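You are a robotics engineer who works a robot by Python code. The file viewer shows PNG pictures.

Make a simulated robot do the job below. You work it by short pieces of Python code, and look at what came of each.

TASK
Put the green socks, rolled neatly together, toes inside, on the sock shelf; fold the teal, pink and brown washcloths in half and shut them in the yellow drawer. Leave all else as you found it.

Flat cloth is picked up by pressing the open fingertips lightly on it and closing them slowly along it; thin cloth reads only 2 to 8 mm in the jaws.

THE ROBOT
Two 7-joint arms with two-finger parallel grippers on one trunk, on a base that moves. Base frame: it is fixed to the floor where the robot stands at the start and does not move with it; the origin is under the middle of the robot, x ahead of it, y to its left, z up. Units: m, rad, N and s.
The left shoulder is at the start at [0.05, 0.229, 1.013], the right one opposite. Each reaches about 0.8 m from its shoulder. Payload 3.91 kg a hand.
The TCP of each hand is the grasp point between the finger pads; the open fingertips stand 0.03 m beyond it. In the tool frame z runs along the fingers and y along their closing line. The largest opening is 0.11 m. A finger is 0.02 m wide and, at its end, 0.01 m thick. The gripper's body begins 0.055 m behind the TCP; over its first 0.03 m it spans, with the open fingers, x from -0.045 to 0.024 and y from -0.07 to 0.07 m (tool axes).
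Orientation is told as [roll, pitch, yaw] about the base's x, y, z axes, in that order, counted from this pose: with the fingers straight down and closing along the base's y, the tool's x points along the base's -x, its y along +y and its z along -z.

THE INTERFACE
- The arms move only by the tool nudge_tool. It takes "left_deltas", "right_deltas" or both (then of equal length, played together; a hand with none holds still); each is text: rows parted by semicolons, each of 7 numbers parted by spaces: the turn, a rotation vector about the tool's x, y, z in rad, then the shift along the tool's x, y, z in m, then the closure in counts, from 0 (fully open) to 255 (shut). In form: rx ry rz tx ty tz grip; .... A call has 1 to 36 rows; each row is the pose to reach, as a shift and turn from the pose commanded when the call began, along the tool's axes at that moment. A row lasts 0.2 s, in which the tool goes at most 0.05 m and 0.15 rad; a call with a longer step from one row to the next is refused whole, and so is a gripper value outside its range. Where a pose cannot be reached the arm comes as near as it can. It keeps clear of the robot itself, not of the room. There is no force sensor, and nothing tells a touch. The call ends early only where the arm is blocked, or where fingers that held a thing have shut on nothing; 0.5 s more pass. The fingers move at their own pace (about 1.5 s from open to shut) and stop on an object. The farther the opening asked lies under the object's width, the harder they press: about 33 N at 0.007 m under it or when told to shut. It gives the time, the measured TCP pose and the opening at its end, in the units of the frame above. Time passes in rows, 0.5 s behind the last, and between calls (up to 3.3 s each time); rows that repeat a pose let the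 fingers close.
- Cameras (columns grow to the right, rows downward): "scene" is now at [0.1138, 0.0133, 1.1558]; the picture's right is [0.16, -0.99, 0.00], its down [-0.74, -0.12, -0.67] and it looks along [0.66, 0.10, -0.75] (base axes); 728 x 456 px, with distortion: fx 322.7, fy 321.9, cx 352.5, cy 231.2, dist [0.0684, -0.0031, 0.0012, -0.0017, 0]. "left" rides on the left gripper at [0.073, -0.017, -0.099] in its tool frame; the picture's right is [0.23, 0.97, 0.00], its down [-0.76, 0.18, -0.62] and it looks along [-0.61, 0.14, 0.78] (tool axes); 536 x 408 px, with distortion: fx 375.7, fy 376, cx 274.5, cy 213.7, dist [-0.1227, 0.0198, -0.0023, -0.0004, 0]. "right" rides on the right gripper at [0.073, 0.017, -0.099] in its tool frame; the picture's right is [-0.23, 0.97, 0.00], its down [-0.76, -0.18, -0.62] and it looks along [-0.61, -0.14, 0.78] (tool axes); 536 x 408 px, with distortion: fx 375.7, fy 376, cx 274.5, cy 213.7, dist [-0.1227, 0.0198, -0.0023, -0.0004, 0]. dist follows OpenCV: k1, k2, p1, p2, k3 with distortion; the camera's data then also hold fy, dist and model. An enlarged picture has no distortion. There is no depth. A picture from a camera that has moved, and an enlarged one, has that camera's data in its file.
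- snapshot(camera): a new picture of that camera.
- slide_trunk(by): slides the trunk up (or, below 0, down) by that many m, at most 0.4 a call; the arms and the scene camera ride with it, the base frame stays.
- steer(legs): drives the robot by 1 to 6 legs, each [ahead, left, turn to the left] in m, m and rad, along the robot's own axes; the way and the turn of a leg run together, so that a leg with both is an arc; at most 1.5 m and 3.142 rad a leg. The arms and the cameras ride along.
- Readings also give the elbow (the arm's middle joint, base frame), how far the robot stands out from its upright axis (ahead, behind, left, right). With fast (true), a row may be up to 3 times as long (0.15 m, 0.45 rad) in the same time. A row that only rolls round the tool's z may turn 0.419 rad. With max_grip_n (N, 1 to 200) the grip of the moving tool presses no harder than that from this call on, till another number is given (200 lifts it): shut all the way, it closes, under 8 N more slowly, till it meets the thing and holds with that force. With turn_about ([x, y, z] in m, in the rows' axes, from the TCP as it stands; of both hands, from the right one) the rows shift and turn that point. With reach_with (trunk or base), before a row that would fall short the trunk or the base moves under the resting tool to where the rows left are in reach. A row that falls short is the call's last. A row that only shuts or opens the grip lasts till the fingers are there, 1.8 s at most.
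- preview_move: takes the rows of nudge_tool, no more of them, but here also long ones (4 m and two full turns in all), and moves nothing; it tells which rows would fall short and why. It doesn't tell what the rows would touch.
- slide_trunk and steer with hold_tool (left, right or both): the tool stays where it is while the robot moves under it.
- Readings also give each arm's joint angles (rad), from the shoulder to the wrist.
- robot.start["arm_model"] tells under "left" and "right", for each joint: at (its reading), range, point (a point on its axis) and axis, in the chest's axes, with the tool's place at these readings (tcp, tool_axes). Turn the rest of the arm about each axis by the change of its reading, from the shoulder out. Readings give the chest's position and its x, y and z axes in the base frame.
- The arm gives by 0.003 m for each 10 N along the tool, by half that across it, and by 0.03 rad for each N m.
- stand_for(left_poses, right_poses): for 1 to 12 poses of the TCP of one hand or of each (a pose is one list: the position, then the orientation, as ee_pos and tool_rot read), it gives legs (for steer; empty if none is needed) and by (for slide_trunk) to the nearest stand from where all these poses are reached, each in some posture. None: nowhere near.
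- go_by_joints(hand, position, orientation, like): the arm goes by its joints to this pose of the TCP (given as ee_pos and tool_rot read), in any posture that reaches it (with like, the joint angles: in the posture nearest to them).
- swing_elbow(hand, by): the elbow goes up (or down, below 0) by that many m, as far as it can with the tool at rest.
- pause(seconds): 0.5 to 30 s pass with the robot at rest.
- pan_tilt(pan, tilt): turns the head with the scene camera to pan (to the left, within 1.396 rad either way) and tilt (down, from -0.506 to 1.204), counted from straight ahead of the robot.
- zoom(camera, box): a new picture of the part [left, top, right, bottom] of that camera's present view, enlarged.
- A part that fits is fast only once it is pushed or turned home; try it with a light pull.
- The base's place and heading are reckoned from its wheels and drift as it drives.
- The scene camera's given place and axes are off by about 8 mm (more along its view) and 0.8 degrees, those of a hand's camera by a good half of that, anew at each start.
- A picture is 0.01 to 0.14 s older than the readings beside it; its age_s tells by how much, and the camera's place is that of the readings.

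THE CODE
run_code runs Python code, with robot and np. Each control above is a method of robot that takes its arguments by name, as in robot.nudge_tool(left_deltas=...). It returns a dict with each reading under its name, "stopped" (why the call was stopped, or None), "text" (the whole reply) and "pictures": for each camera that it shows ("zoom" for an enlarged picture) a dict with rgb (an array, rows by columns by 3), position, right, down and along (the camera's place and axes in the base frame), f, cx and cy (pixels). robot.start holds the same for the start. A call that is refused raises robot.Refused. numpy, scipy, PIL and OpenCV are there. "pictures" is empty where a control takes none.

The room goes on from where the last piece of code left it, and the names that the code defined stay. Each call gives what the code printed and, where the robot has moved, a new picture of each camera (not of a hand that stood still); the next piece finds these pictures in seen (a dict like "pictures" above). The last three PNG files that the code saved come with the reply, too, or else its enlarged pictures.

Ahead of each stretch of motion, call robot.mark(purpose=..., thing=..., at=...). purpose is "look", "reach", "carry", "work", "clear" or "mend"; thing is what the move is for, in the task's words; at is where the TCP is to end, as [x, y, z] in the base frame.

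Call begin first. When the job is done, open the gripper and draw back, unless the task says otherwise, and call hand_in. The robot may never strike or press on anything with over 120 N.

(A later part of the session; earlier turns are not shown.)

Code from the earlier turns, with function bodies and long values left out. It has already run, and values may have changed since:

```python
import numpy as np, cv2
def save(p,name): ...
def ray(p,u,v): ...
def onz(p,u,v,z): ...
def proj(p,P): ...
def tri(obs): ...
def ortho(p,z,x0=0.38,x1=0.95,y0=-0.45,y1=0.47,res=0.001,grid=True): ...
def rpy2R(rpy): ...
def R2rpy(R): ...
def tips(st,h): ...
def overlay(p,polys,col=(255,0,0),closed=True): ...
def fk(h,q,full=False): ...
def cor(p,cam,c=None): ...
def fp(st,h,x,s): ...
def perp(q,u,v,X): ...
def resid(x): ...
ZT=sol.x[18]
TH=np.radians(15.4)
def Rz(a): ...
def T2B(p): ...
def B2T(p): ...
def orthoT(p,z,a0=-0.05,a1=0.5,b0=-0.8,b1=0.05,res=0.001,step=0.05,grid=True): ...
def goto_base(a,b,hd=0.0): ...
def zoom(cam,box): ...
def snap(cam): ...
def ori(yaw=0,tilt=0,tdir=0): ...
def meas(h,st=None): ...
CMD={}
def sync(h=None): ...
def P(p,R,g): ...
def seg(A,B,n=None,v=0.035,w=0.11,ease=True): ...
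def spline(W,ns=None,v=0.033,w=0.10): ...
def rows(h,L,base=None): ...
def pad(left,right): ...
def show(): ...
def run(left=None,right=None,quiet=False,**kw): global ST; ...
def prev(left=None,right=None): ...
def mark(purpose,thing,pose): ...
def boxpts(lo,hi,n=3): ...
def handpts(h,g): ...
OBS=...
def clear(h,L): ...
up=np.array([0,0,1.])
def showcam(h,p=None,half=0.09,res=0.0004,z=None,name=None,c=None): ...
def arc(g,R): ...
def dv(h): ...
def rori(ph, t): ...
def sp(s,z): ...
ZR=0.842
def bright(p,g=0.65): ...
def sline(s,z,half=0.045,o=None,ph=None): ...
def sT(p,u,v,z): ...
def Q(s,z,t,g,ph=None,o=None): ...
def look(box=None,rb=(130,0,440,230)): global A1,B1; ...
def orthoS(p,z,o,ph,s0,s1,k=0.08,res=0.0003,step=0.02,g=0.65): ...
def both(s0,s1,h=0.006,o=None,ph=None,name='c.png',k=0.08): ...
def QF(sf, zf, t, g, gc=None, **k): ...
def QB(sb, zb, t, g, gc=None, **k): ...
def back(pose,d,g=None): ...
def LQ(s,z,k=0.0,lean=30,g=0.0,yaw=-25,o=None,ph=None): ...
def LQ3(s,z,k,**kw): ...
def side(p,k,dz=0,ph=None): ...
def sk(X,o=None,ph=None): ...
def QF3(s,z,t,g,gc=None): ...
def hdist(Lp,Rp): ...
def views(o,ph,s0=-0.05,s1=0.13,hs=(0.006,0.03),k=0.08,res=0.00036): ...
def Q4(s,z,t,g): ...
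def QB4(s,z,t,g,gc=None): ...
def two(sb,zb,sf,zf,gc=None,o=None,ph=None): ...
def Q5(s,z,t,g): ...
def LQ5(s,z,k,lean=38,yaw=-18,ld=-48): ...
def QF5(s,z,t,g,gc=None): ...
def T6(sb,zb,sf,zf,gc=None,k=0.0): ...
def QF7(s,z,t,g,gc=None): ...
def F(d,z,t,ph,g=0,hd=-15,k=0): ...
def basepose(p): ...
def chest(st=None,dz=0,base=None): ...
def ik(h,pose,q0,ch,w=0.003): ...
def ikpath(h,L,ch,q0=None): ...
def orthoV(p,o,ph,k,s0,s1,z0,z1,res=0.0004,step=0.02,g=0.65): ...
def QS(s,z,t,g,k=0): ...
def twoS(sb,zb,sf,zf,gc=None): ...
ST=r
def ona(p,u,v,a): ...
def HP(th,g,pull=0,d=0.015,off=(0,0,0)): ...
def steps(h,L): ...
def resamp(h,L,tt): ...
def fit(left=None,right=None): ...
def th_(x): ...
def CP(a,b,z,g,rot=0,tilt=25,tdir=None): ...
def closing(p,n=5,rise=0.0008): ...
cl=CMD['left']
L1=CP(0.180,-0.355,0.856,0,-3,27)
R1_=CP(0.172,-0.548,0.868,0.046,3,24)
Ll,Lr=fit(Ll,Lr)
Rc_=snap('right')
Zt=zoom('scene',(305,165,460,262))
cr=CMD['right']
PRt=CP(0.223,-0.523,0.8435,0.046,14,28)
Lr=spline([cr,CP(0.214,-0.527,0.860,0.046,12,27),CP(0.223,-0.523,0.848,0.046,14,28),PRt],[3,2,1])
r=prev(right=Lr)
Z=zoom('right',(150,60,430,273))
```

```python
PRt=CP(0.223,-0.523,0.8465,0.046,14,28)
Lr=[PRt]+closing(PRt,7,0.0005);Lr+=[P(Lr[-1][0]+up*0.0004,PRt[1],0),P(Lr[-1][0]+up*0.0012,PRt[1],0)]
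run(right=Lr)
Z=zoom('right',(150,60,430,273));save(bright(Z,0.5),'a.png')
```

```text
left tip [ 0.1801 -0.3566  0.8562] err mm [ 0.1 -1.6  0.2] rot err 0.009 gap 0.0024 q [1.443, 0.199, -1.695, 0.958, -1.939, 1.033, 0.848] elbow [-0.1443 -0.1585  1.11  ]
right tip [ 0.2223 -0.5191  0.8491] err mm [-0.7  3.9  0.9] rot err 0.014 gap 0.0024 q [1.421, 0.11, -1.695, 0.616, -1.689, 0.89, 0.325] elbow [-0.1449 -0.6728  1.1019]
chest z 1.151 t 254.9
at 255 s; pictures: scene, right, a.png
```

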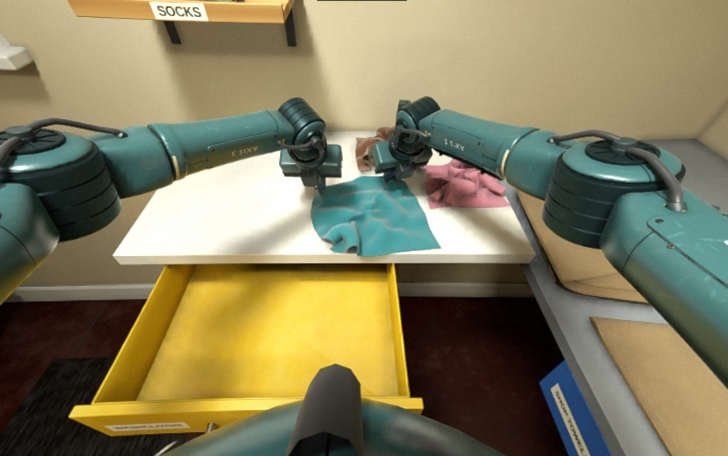

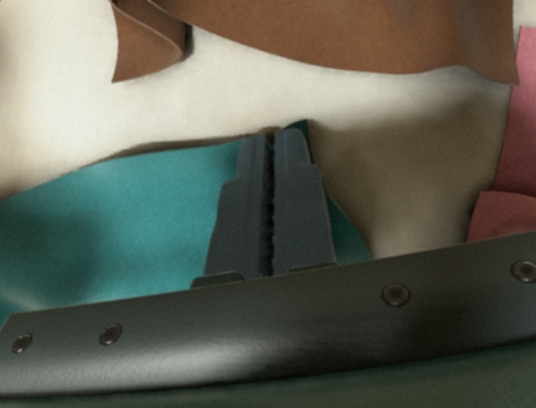

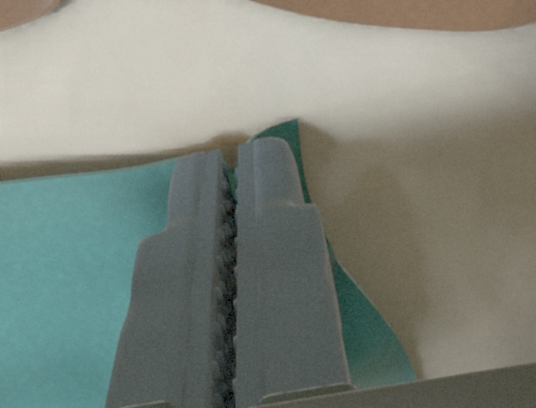

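```python
DRL=np.array([-0.0055,-0.0045,0.005])
def BI(a,b,z,tilt,w,rot=0,g=0.0,toe=0):
    c=np.array([a,b,z]);d=dv(rot+90)*w/2
    l=c+d;r_=c-d+DRL
    return CP(*l,g,rot-toe,tilt),CP(*r_,g,rot+toe,tilt)
def bipath(W,ns):
    Ll=spline([CMD['left']]+[w[0] for w in W],ns);Lr=spline([CMD['right']]+[w[1] for w in W],ns)
    return fit(Ll,Lr)
def wid(Ll,Lr):return np.round([np.linalg.norm(a[0]-(b[0]-DRL)) for a,b in zip(Ll,Lr)],3)
def ok(Ll,Lr):
    r=prev(left=Ll,right=Lr);assert 'every row is in reach' in r['text']
WT=0.160;BC=-0.305
W=[BI(0.195,-0.43,0.875,29,WT,13,toe=4),BI(0.11,-0.385,0.975,33,WT,6),BI(-0.02,-0.325,1.04,36,WT,1),BI(-0.065,BC,1.02,36,WT)]
Ll,Lr=bipath(W,[2,4,5,3]);print(wid(Ll,Lr),hdist(Ll,Lr),clear('left',Ll))
for t in (20,10):
  ext=[BI(-0.08,BC,0.95,32,WT),BI(-0.19,BC,0.85,t,WT),BI(-0.12,BC,0.80,15,WT),BI(-0.05,BC,0.73,25,WT)]
  prev(left=Ll+spline([Ll[-1]]+[e[0] for e in ext],[3,5,3,3]),right=Lr+spline([Lr[-1]]+[e[1] for e in ext],[3,5,3,3]))
```

```text
[0.166 0.16  0.157 0.157 0.159 0.16  0.16  0.16  0.16  0.16  0.16  0.16
 0.16  0.16 ] [0.034 0.027 0.023 0.022 0.024 0.024 0.024 0.024 0.024 0.024 0.024 0.025
 0.025 0.025] {'shelf': 0.074, 'wall': 0.234, 'table': 0.084, 'brkR': 0.215, 'brkL': 0.35}
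left hand would fall short: row 20, 21, 22 (row 20: joint 4 at its end (1 is at the shoulder); short by 0.025 m and 0.017 rad; another posture of the arm reaches the last pose; with reach_with the robot looks for a place from which the rows are in reach)
every row is in reach
at 255 s; pictures: scene
```

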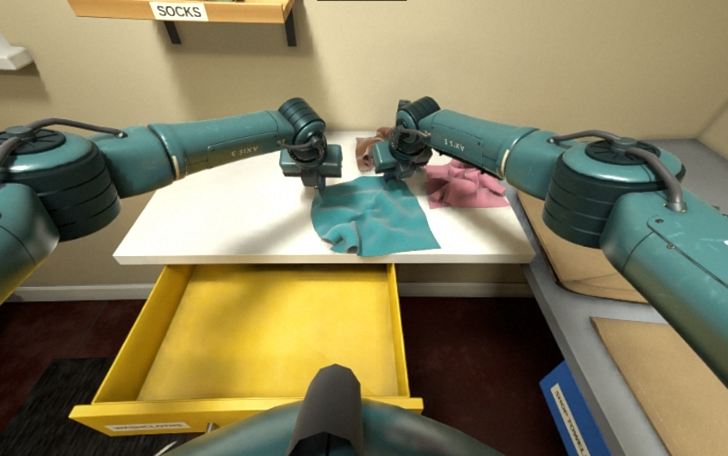

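```python
BC=-0.325
W=[BI(0.195,-0.43,0.875,29,WT+.001,13,toe=4),BI(0.11,-0.39,0.975,33,WT,6),BI(-0.02,-0.34,1.04,36,WT,1),BI(-0.06,BC,1.02,36,WT)]
Ll,Lr=bipath(W,[2,4,5,3]);ok(Ll,Lr)
mark('carry','teal washcloth',BI(-0.05,BC,0.725,25,WT)[0]);run(left=Ll,right=Lr)
Zt=zoom('scene',(120,120,460,440));save(bright(Zt),'a.png')
```

```text
every row is in reach
left tip [-0.06   -0.2446  1.0199] err mm [ 0.   0.4 -0.1] rot err 0.001 gap 0.0024 q [1.819, 0.983, -1.646, 2.363, -2.0, 1.452, 1.417] elbow [-0.2662  0.0465  1.196 ]
right tip [-0.0663 -0.4091  1.0258] err mm [-0.8  0.4  0.8] rot err 0.006 gap 0.0024 q [1.923, 0.213, -1.7, 2.012, -1.894, 1.513, 1.822] elbow [-0.1633 -0.705   1.255 ]
chest z 1.1511 t 258.2
at 259 s; pictures: scene, right, left, a.png
```

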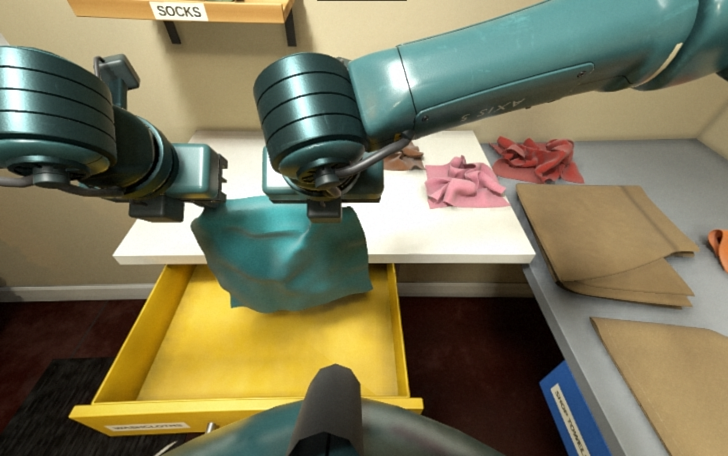

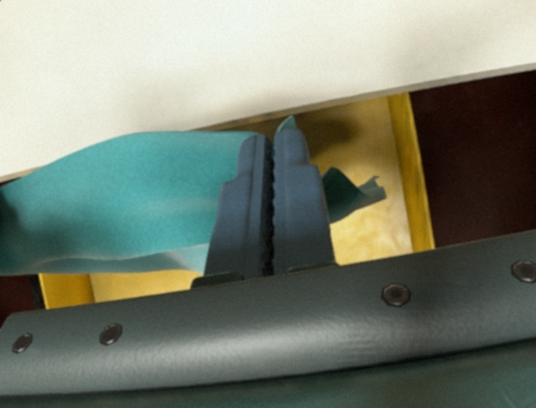

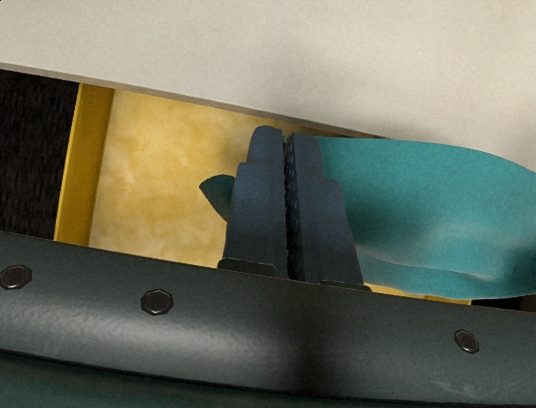

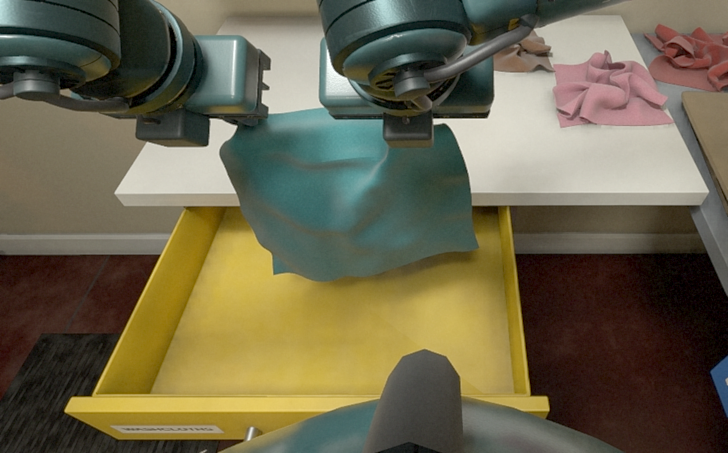

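```python
Lz=zoom('left',(170,140,290,231));Rz_=zoom('right',(300,140,420,231))
save(np.hstack([bright(Lz,0.55),bright(Rz_,0.55)]),'b.png')
Lc_=snap('left');Rc_=snap('right')
for n,o in (('L',[(Zt,273,274),(Lc_,199,186)]),('R',[(Zt,479,249),(Rc_,379,177)]),('R2',[(Zt,479,249),(Rc_,385,198)])):
    X,e=tri(o);print(n,B2T(X),np.round(e,4))
for uv in((330,281),(380,275),(440,253)):print(uv,[np.round(B2T(onz(Zt,*uv,z)),3) for z in (0.76,0.78,0.80)])
Zt2=zoom('scene',(175,185,395,322));save(bright(Zt2),'a.png')
```

```text
L [-0.0748 -0.1996  0.7561] [0.0016 0.0016]
R [-0.082  -0.4706  0.8274] [0.0025 0.0025]
R2 [-0.1002 -0.4687  0.8554] [0.0025 0.0025]
(330, 281) [array([-0.087, -0.279,  0.76 ]), array([-0.098, -0.285,  0.78 ]), array([-0.109, -0.29 ,  0.8  ])]
(380, 275) [array([-0.078, -0.342,  0.76 ]), array([-0.09 , -0.346,  0.78 ]), array([-0.101, -0.349,  0.8  ])]
(440, 253) [array([-0.045, -0.42 ,  0.76 ]), array([-0.058, -0.421,  0.78 ]), array([-0.07 , -0.421,  0.8  ])]
at 261 s; pictures: b.png, a.png
```

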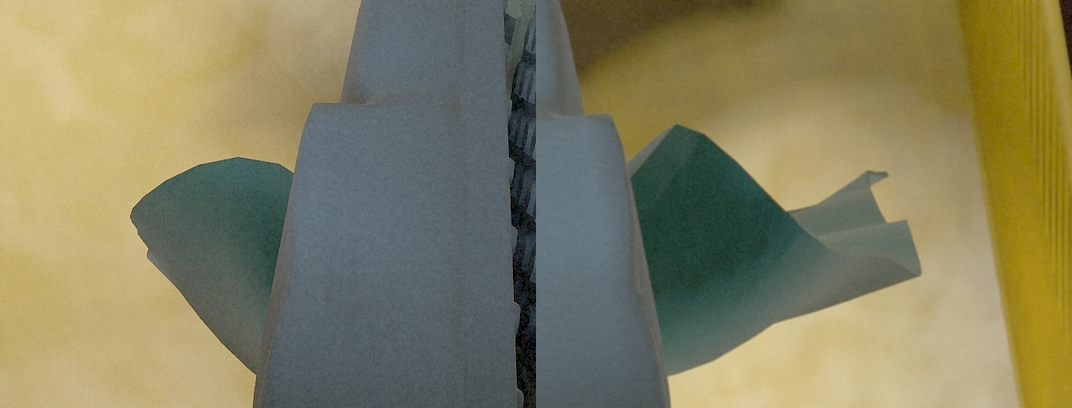

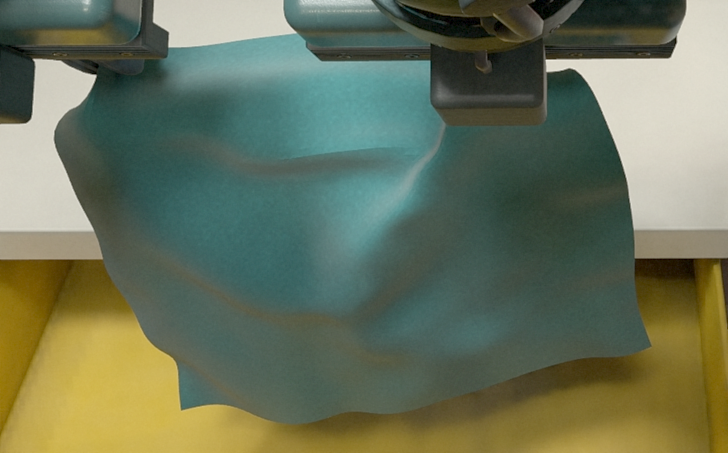

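```python
W=[BI(-0.022,BC,0.988,36,WT),BI(-0.055,BC,0.955,34,WT),BI(-0.112,BC,0.905,24,WT),BI(-0.168,BC,0.858,11,WT)]
Ll,Lr=bipath(W,[3,3,4,4]);ok(Ll,Lr)
mark('work','teal washcloth',W[-1][0]);run(left=Ll,right=Lr)
Zt=zoom('scene',(100,220,460,445));save(bright(Zt),'a.png')
```

```text
every row is in reach
left tip [-0.1679 -0.2443  0.8577] err mm [ 0.1  0.7 -0.3] rot err 0.003 gap 0.0024 q [1.517, 0.976, -1.852, 2.409, -2.033, 1.361, 1.508] elbow [-0.2602  0.0457  1.1361]
right tip [-0.1745 -0.409   0.8626] err mm [-1.   0.5 -0.4] rot err 0.006 gap 0.0024 q [1.59, 0.171, -1.836, 2.054, -1.859, 1.389, 1.927] elbow [-0.1429 -0.6918  1.1529]
chest z 1.1521 t 263.9
at 264 s; pictures: scene, right, left, a.png
```

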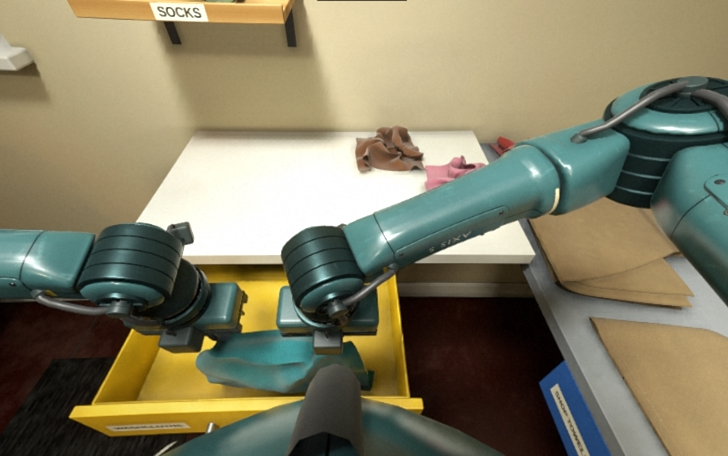

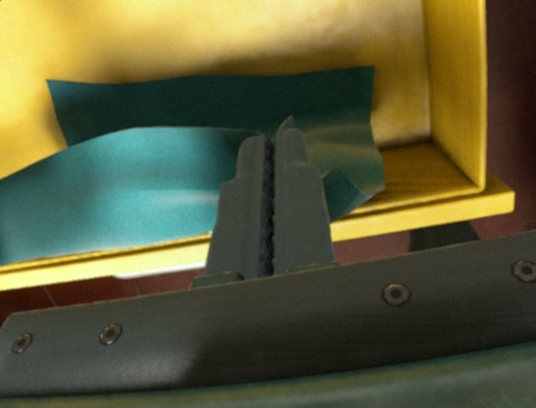

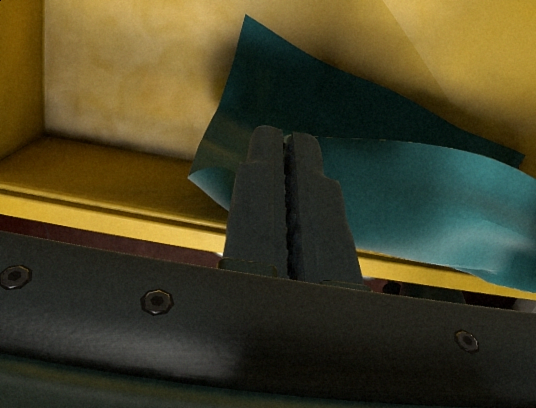

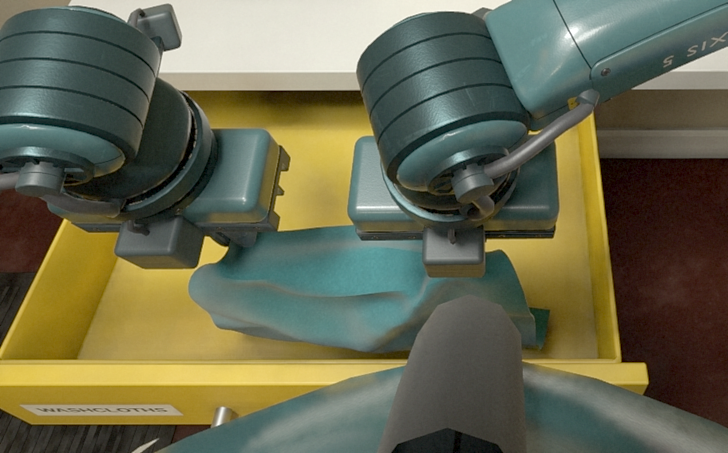

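```python
Lc_=snap('left');Rc_=snap('right')
def shiftp(p,d):
    q=dict(p);q['position']=np.array(p['position'])-Rz(TH)@d;return q
Rs=shiftp(Rc_,DRL)
for n,o in (('L',[(Lc_,246,14),(Rs,47,79)]),('R',[(Lc_,524,155),(Rs,374,66)])):
    X,e=tri(o);print(n,B2T(X),np.round(e,4),[np.round(B2T(onz(p,u,v,0.718)),4) for p,u,v in o])
i1=bright(orthoT(Lc_,0.718,-0.27,0.02,-0.53,-0.12,0.0007,0.02),0.55);i2=bright(orthoT(Rs,0.718,-0.27,0.02,-0.53,-0.12,0.0007,0.02),0.55)
save(np.vstack([i1,i2]),'b.png')
```

```text
L [-0.1187 -0.2171  0.7027] [0.0012 0.0012] [array([-0.1202, -0.2176,  0.718 ]), array([-0.1178, -0.2277,  0.718 ])]
R [-0.1678 -0.4719  0.7068] [0.0001 0.0001] [array([-0.1662, -0.4624,  0.718 ]), array([-0.166 , -0.4699,  0.718 ])]
at 264 s; pictures: b.png
```

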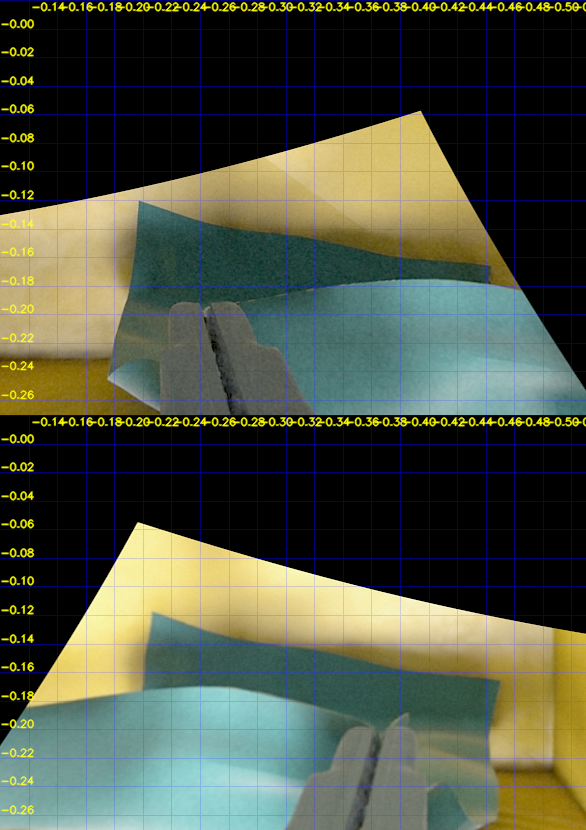

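```python
W=[BI(-0.09,BC,0.872,24,WT),BI(-0.005,BC,0.885,34,WT)]
Ll,Lr=bipath(W,[4,4]);ok(Ll,Lr)
mark('mend','teal washcloth',W[-1][0]);run(left=Ll,right=Lr)
def dview(z=0.716,name='b.png',a0=-0.27,a1=0.04):
    global Lc_,Rc_,Rs,Zt
    Lc_=snap('left');Rc_=snap('right');Rs=shiftp(Rc_,DRL);Zt=zoom('scene',(100,220,460,445))
    save(np.vstack([np.hstack([bright(orthoT(p,z,a0,a1,-0.53,-0.12,0.0007,0.04),0.55) for p in (Lc_,Rs)]),np.hstack([bright(orthoT(Zt,z-0.003,a0,a1,-0.53,-0.12,0.0007,0.04),0.65)]*2)]),name)
dview();save(bright(Zt),'a.png')
```

```text
every row is in reach
left tip [-0.0043 -0.2449  0.8844] err mm [ 0.7  0.1 -0.6] rot err 0.006 gap 0.0024 q [1.513, 0.878, -1.815, 2.103, -2.356, 1.206, 1.429] elbow [-0.2366  0.0259  1.1381]
right tip [-0.0099 -0.4093  0.89  ] err mm [0.6 0.2 0. ] rot err 0.003 gap 0.0024 q [1.653, 0.169, -1.92, 1.792, -2.182, 1.307, 1.794] elbow [-0.1427 -0.6921  1.1739]
chest z 1.1552 t 266.2
at 267 s; pictures: scene, right, left, b.png, a.png
```

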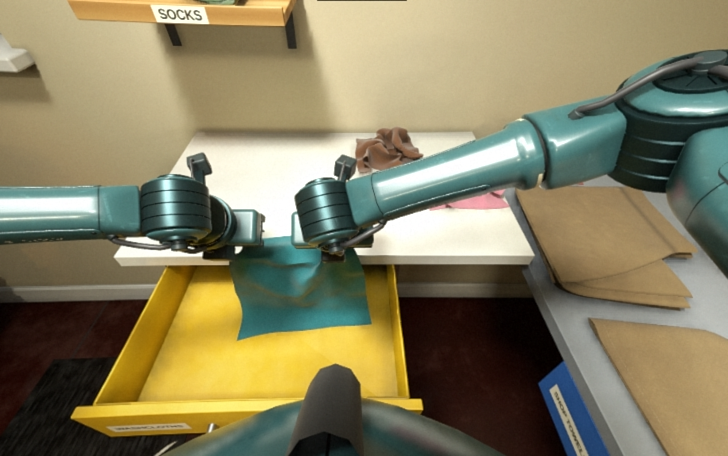

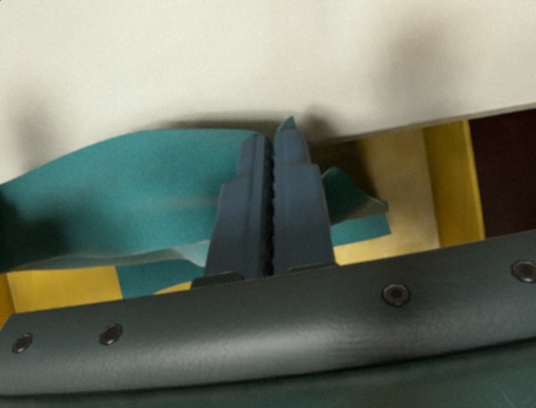

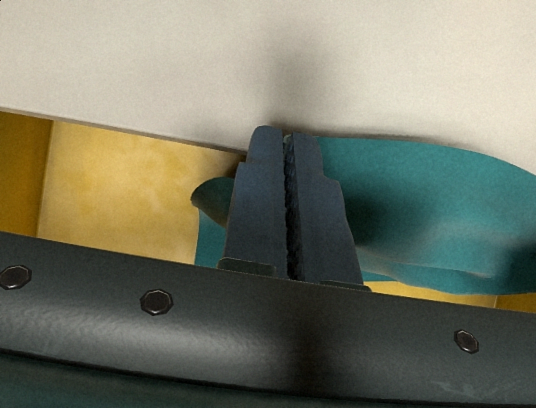

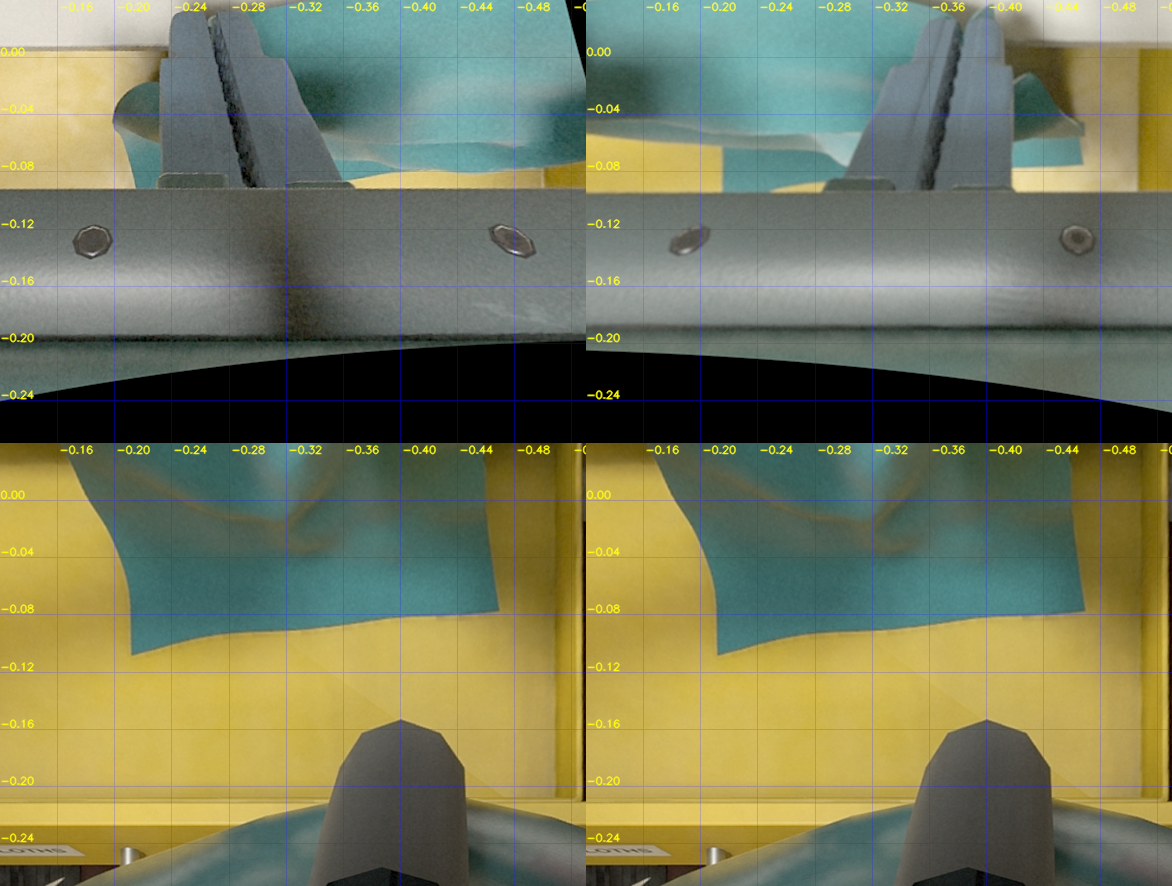

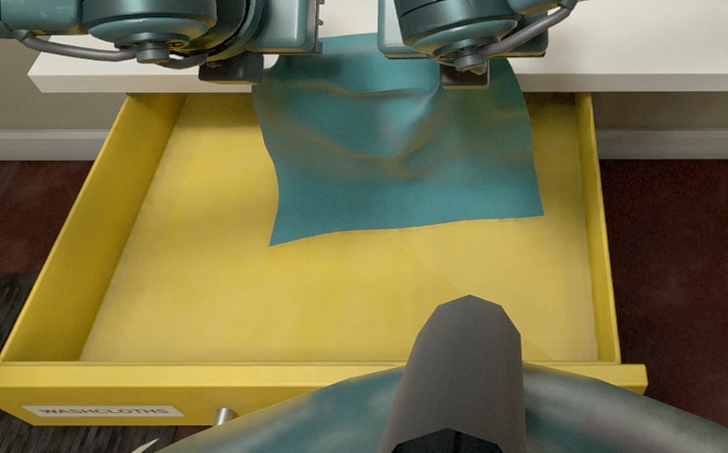

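```python
W=[BI(0.006,BC,0.945,35,WT),BI(0.010,BC,0.988,36,WT)]
Ll,Lr=bipath(W,[2,3]);ok(Ll,Lr)
mark('mend','teal washcloth',W[-1][0]);run(left=Ll,right=Lr)
Zt=zoom('scene',(140,150,440,338));save(bright(Zt),'a.png')
```

```text
every row is in reach
left tip [ 0.0102 -0.2451  0.9879] err mm [ 0.2 -0.1 -0.1] rot err 0.004 gap 0.0024 q [1.726, 0.894, -1.705, 2.114, -2.096, 1.312, 1.312] elbow [-0.2418  0.0292  1.1839]
right tip [ 0.0041 -0.4089  0.9936] err mm [-0.4  0.6  0.6] rot err 0.002 gap 0.0024 q [1.841, 0.204, -1.792, 1.799, -1.984, 1.377, 1.67] elbow [-0.1541 -0.7023  1.2319]
chest z 1.1534 t 268.5
at 269 s; pictures: scene, right, left, a.png
```

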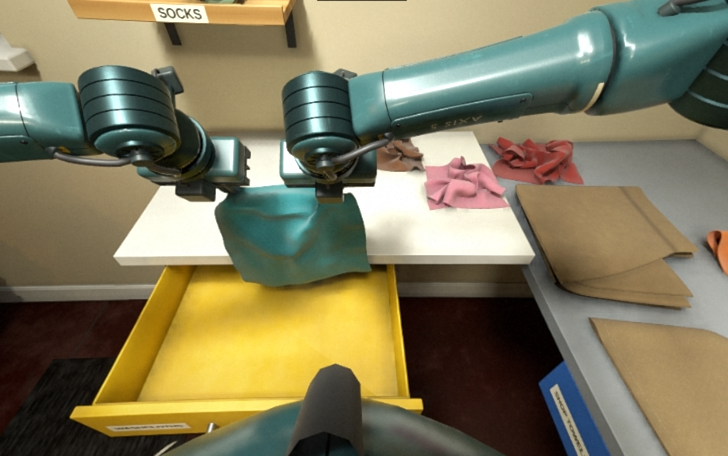

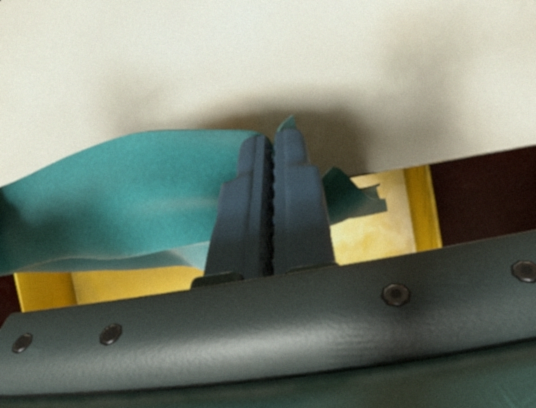

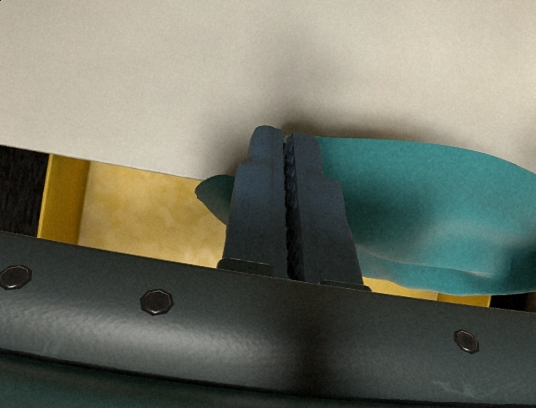

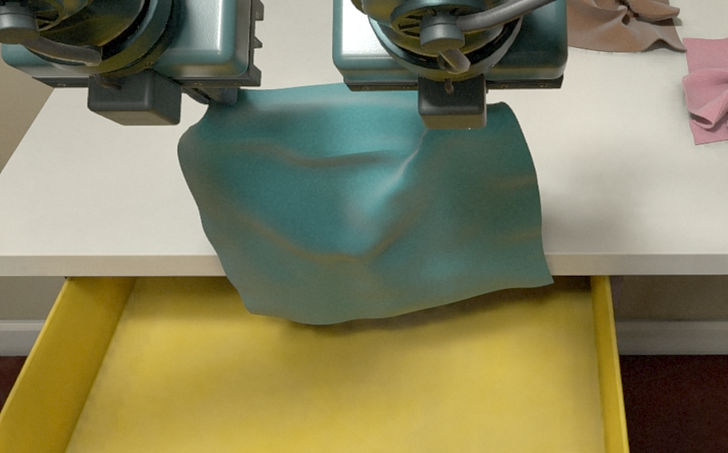

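```python
for uv in((253,314),(320,324),(400,314),(470,293),(553,283)):print(uv,[np.round(B2T(onz(Zt,*uv,z)),3) for z in (0.715,0.735,0.755,0.775,0.795)])
Zt2=zoom('scene',(220,240,390,300));save(bright(Zt2),'a.png')
Rz_=zoom('right',(300,140,420,231));save(bright(Rz_,0.55),'b.png')
```

```text
(253, 314) [array([ 0.027, -0.198,  0.715]), array([ 0.013, -0.206,  0.735]), array([-0.001, -0.215,  0.755]), array([-0.015, -0.223,  0.775]), array([-0.03 , -0.231,  0.795])]
(320, 324) [array([ 0.016, -0.261,  0.715]), array([ 0.002, -0.267,  0.735]), array([-0.012, -0.273,  0.755]), array([-0.025, -0.279,  0.775]), array([-0.039, -0.285,  0.795])]
(400, 314) [array([ 0.027, -0.333,  0.715]), array([ 0.013, -0.336,  0.735]), array([-0.002, -0.34 ,  0.755]), array([-0.016, -0.343,  0.775]), array([-0.03 , -0.347,  0.795])]
(470, 293) [array([ 0.05 , -0.396,  0.715]), array([ 0.035, -0.397,  0.735]), array([ 0.02 , -0.398,  0.755]), array([ 0.005, -0.4  ,  0.775]), array([-0.01 , -0.401,  0.795])]
(553, 283) [array([ 0.062, -0.473,  0.715]), array([ 0.046, -0.472,  0.735]), array([ 0.031, -0.471,  0.755]), array([ 0.016, -0.469,  0.775]), array([ 0.   , -0.468,  0.795])]
at 271 s; pictures: a.png, b.png
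```

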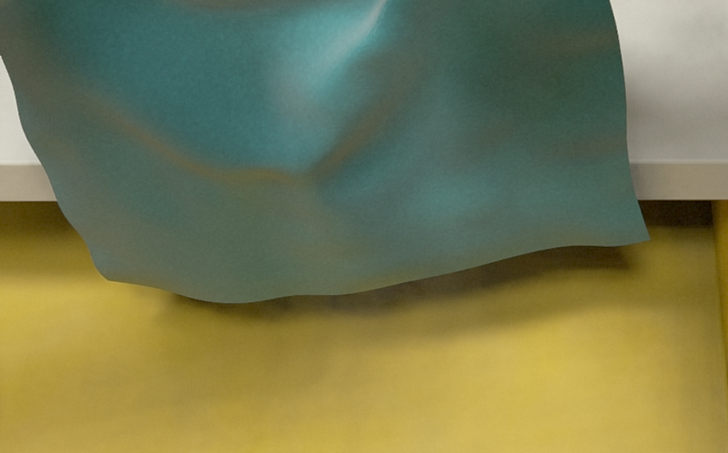

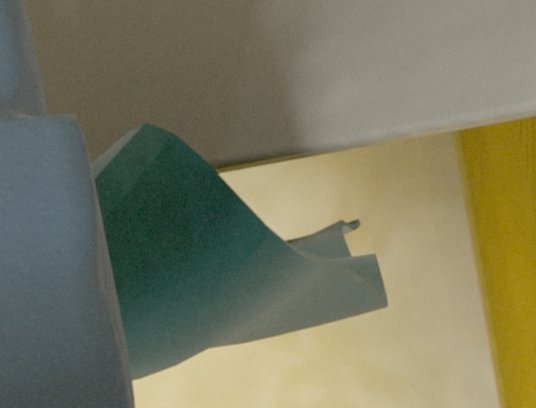

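```python
for uv in((358,222),(387,305),(377,255)):
    X,e=tri([(Zt2,649,240),(shiftp(Rz_,DRL),*uv)]);print(B2T(X),e)
print(B2T(Rz_['position']))
```

```text
[-0.0168 -0.4687  0.798 ] [0.00045668069094951933, 0.0004566806909494998]
[-0.0327 -0.4677  0.8196] [2.149396156354246e-05, 2.1493961563515273e-05]
[-0.0237 -0.4689  0.8075] [0.0004126570351913041, 0.00041265703519134954]
[-0.0141 -0.425   1.141 ]
at 271 s; pictures: none, as the robot has not moved
```

```python
W=[BI(0.004,BC,0.942,36,WT),BI(-0.018,BC,0.915,35,WT),BI(-0.060,BC,0.870,32,WT),BI(-0.095,BC,0.835,29,WT)]
Ll,Lr=bipath(W,[3,2,3,3]);ok(Ll,Lr)
mark('work','teal washcloth',W[-1][0]);run(left=Ll,right=Lr)
dview();save(bright(Zt),'a.png')
```

```text
every row is in reach
left tip [-0.0951 -0.2451  0.8348] err mm [-0.1 -0.1 -0.2] rot err 0.003 gap 0.0024 q [1.435, 0.93, -1.927, 2.316, -2.482, 1.272, 1.609] elbow [-0.2521  0.0373  1.117 ]
right tip [-0.1012 -0.409   0.8404] err mm [-0.7  0.5  0.4] rot err 0.005 gap 0.0024 q [1.587, 0.122, -1.988, 1.983, -2.22, 1.381, 2.023] elbow [-0.141  -0.6778  1.148 ]
chest z 1.1515 t 273.5
at 274 s; pictures: scene, right, left, b.png, a.png
```

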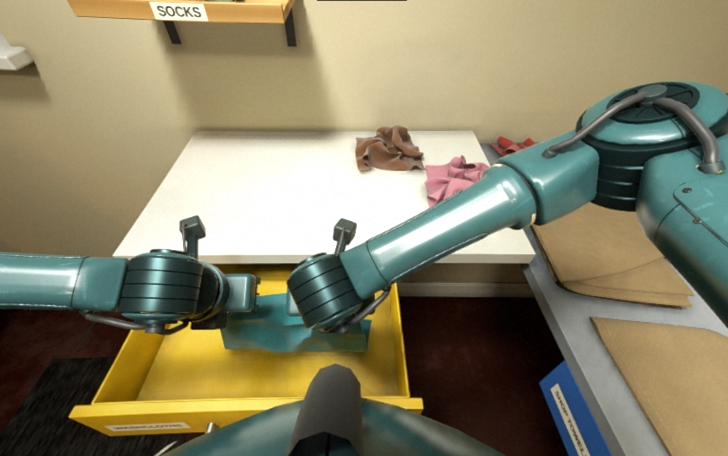

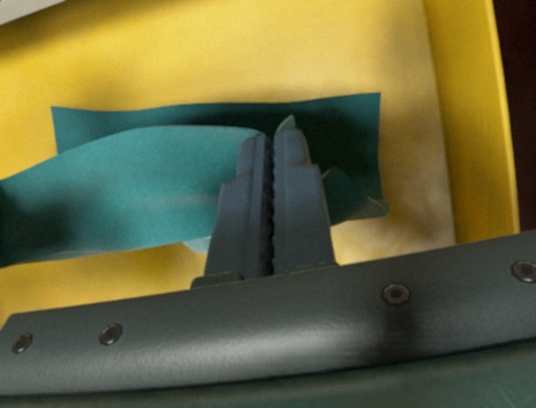

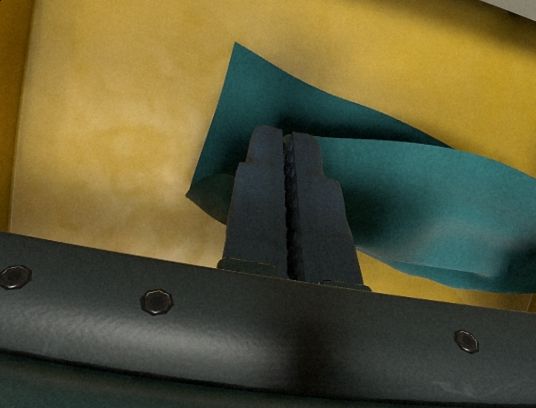

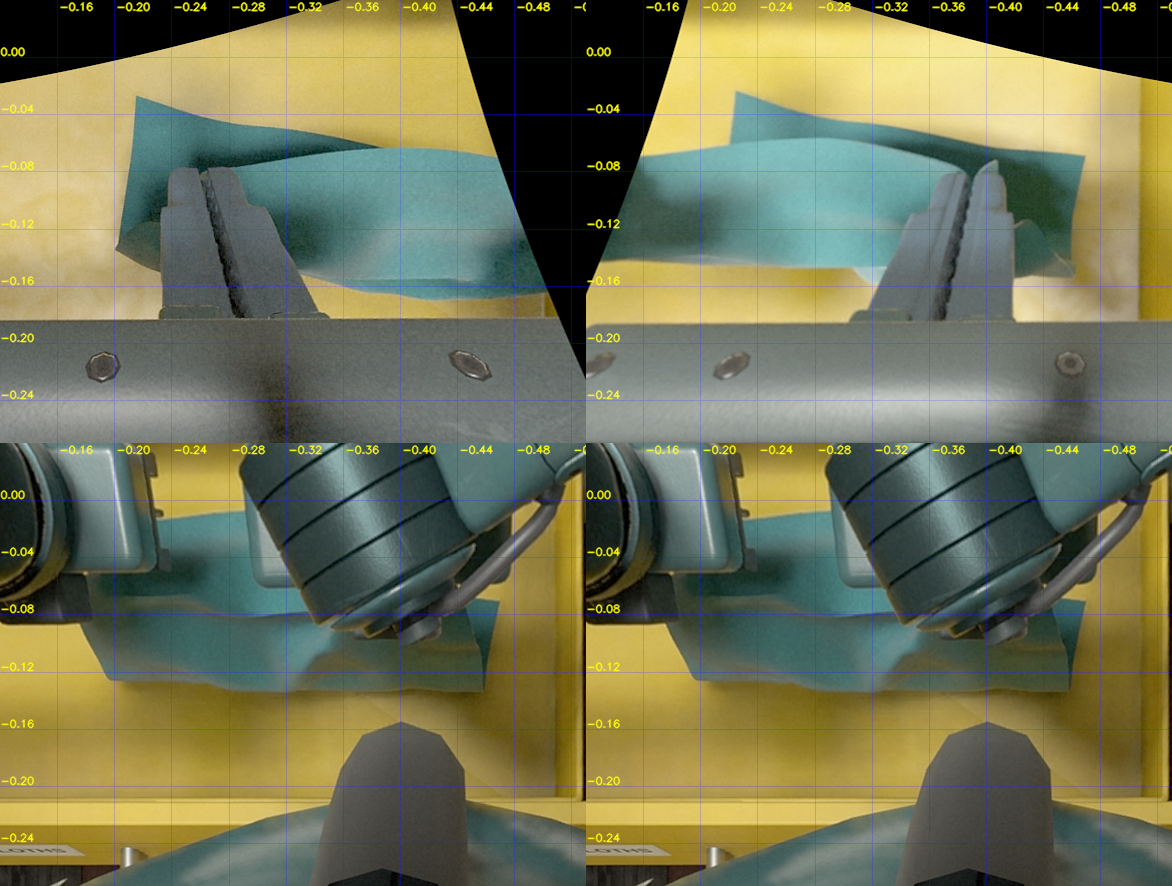

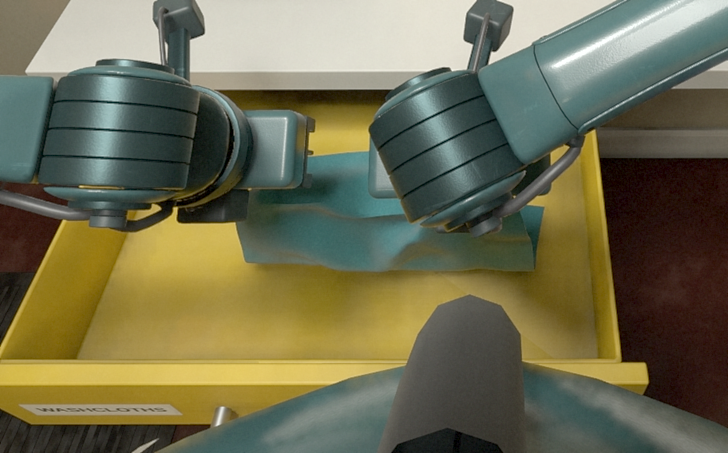

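```python
for n,o in (('L',[(Lc_,235,42),(Rs,51,106)]),('R',[(Rs,380,93),(Zt,543,207)])):
    X,e=tri(o);print(n,B2T(X),np.round(e,4))
W=[BI(-0.112,-0.331,0.803,26,WT,-7),BI(-0.085,-0.337,0.765,27,WT,-9.5),BI(-0.062,-0.341,0.738,28,WT,-9.5)]
Ll,Lr=bipath(W,[3,3,3]);ok(Ll,Lr);print(clear('left',Ll),clear('right',Lr))
mark('work','teal washcloth',W[-1][0]);run(left=Ll,right=Lr)
dview(0.72);save(bright(Zt),'a.png')
```

```text
L [-0.0214 -0.2147  0.7012] [0.0019 0.0019]
R [-0.0692 -0.4695  0.7101] [0.0008 0.0008]
every row is in reach
{'shelf': 0.328, 'wall': 0.456, 'table': 0.054, 'brkR': 0.465, 'brkL': 0.499} {'shelf': 0.352, 'wall': 0.493, 'table': 0.076, 'brkR': 0.507, 'brkL': 0.629}
left tip [-0.0493 -0.2623  0.7376] err mm [-0.5 -0.2 -0.4] rot err 0.000 gap 0.0024 q [1.279, 0.787, -1.988, 1.958, -2.594, 0.97, 1.456] elbow [-0.2296  0.0062  1.0761]
right tip [-0.0807 -0.4243  0.7431] err mm [-0.   0.1  0.1] rot err 0.003 gap 0.0024 q [1.396, 0.082, -2.108, 1.738, -2.34, 1.292, 2.126] elbow [-0.1475 -0.6669  1.0871]
chest z 1.151 t 275.9
at 276 s; pictures: scene, right, left, b.png, a.png
```

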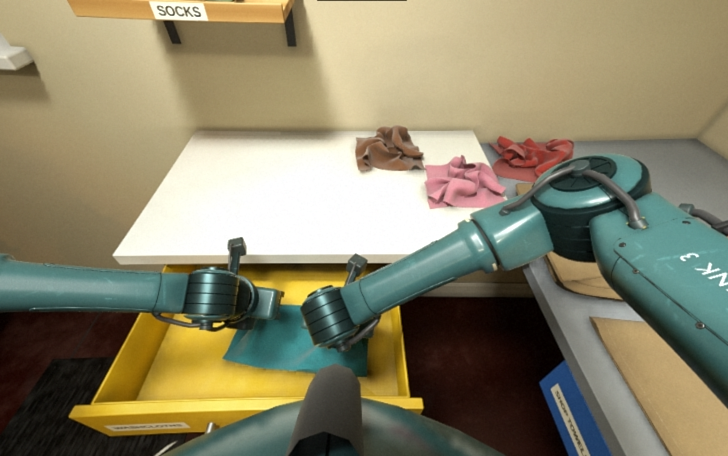

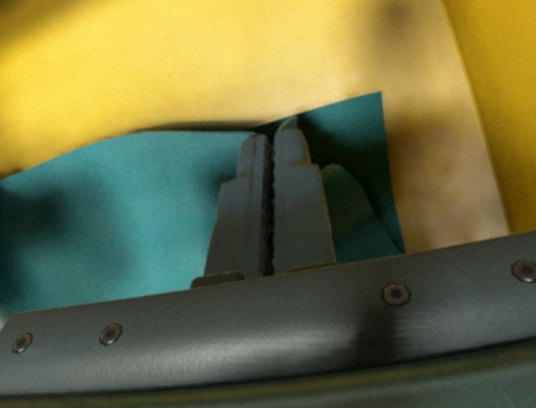

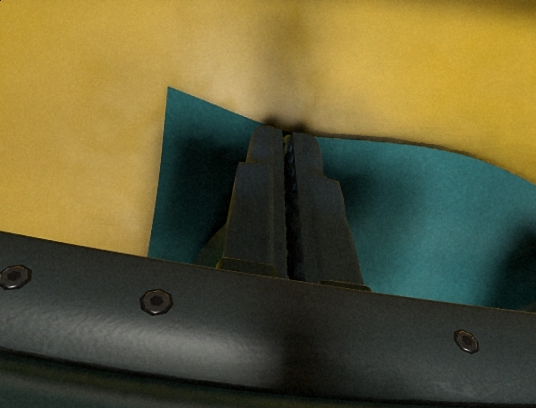

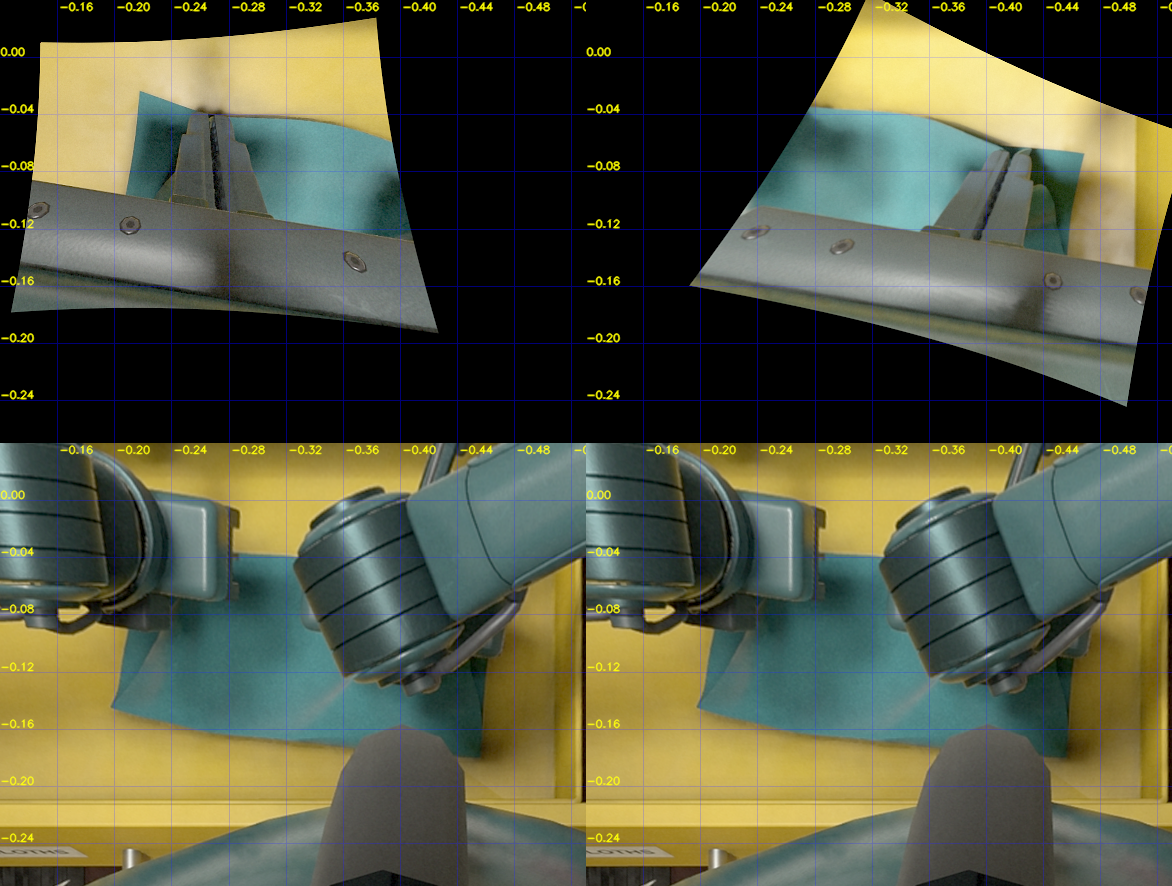

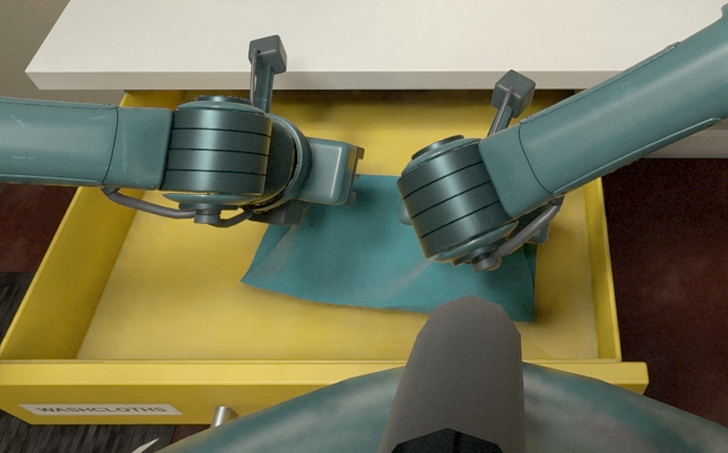

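```python
W=[BI(-0.059,-0.3415,0.7265,28,WT,-9.5),BI(-0.059,-0.3415,0.7262,28,WT+0.014,-9.5,g=0.016),BI(-0.059,-0.3415,0.7265,28,WT+0.044,-9.5,g=0.05),BI(-0.066,-0.3405,0.752,28,WT+0.046,-9.5,g=0.05),BI(-0.075,-0.345,0.86,28,WT+0.046,-6,g=0.05)]
Ll,Lr=bipath(W,[2,2,3,2,4]);ok(Ll,Lr)
print(min((p[0]+p[1]@np.array([x,0.07,-0.085]))[1] for p in Lr for x in(-.045,.024)),min((p[0]+p[1]@np.array([x,-0.07,-0.085]))[1] for p in Lr for x in(-.045,.024)),min((p[0]+p[1]@np.array([x,0.07,-0.085]))[2] for p in Lr for x in(-.045,.024)))
```

```text
every row is in reach
-0.5195961066338701 -0.3803630412823118 0.7851243250676436
at 276 s; pictures: scene
```

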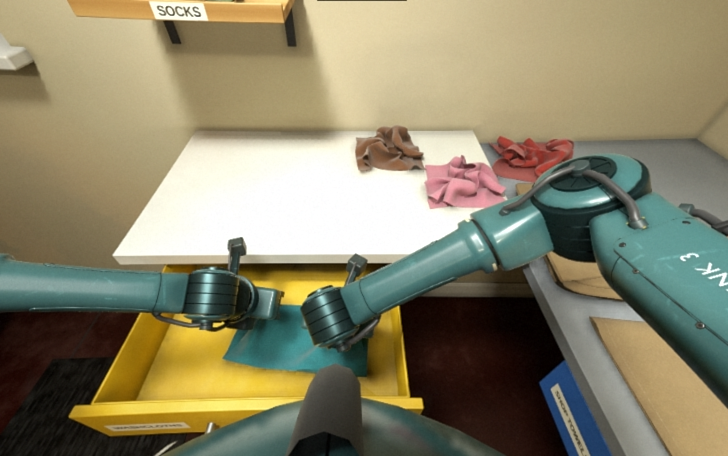

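```python
DOPEN=0.252
OBS['dR']=([-DOPEN,-0.520,0.70],[0.0,-0.510,0.801]);OBS['dL']=([-DOPEN,-0.077,0.70],[0.0,-0.067,0.801]);OBS['dF']=([-DOPEN,-0.531,0.70],[-DOPEN+0.014,-0.057,0.804])
def clr(h,L):
    off_=DRL+[0,0,0.004] if h=='right' else np.array([0,0,0.004]);out={}
    for p,R,g in L:
        s=-1 if h=='left' else 1
        B=np.vstack([boxpts([-.027,-.07,-.085],[.024,.07,-.055],5),boxpts([-.045,-.025,-.10],[-.02,.025,-.055],3),boxpts([-.035,-.062,-.12],[.03,.062,-.085],4),boxpts([.058,s*.017-.022,-.138],[.108,s*.017+.022,-.088])]+[boxpts([-.01,sg*g/2,-.055],[.01,sg*(g/2+.018),.005],3) for sg in(-1,1)]+[boxpts([-.01,sg*g/2,.005],[.01,sg*(g/2+.01),.03],2) for sg in(-1,1)])
        r=np.r_[np.zeros(len(B)),.045,.045,.05];Qp=np.vstack([B,[[0,0,-.14],[0,0,-.165],[0,0,-.19]]])
        X=(Qp-[0,0,.03])@R.T+p-off_
        for k,(lo,hi) in OBS.items():
            d=np.maximum(np.array(lo)-X,X-np.array(hi));dist=np.linalg.norm(np.maximum(d,0),axis=1)+np.minimum(d.max(1),0)-r
            out[k]=min(out.get(k,9),round(float(dist.min()),3))
    return {k:v for k,v in out.items() if v<0.05}
def outw(bi,dl,dr,rot):return (P(bi[0][0]+dv(rot+90)*dl,bi[0][1],bi[0][2]),P(bi[1][0]-dv(rot+90)*dr,bi[1][1],bi[1][2]))
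ro=-9.5
W=[BI(-0.059,-0.3415,0.7265,27,WT,ro),outw(BI(-0.059,-0.3415,0.7262,26,WT,ro,g=0.016),.007,.005,ro),outw(BI(-0.059,-0.3415,0.7265,25,WT,ro,g=0.05),.022,.014,ro),outw(BI(-0.066,-0.3405,0.752,25,WT,ro,g=0.05),.022,.014,ro),BI(-0.075,-0.345,0.86,28,WT+0.046,-6,g=0.05)]
Ll,Lr=bipath(W,[2,2,3,2,4]);ok(Ll,Lr);print(clr('left',Ll),clr('right',Lr))
assert min(clr('right',Lr).values())>0.005
mark('clear','teal washcloth',W[-1][0]);run(left=Ll,right=Lr)
dview(0.72);save(bright(Zt),'a.png')
```

```text
every row is in reach
{'table': 0.033} {'table': 0.049, 'dR': 0.011}
left tip [-0.0641 -0.2423  0.8599] err mm [ 0.1  0.3 -0.1] rot err 0.003 gap 0.0496 q [1.569, 0.956, -1.936, 2.246, -2.313, 1.159, 1.396] elbow [-0.2548  0.0422  1.1419]
right tip [-0.0906 -0.4508  0.8641] err mm [ 0.6  1.2 -0.9] rot err 0.005 gap 0.0496 q [1.658, 0.25, -1.965, 2.059, -2.143, 1.395, 2.04] elbow [-0.1477 -0.7165  1.1691]
chest z 1.1496 t 279.8
at 280 s; pictures: scene, right, left, b.png, a.png
```

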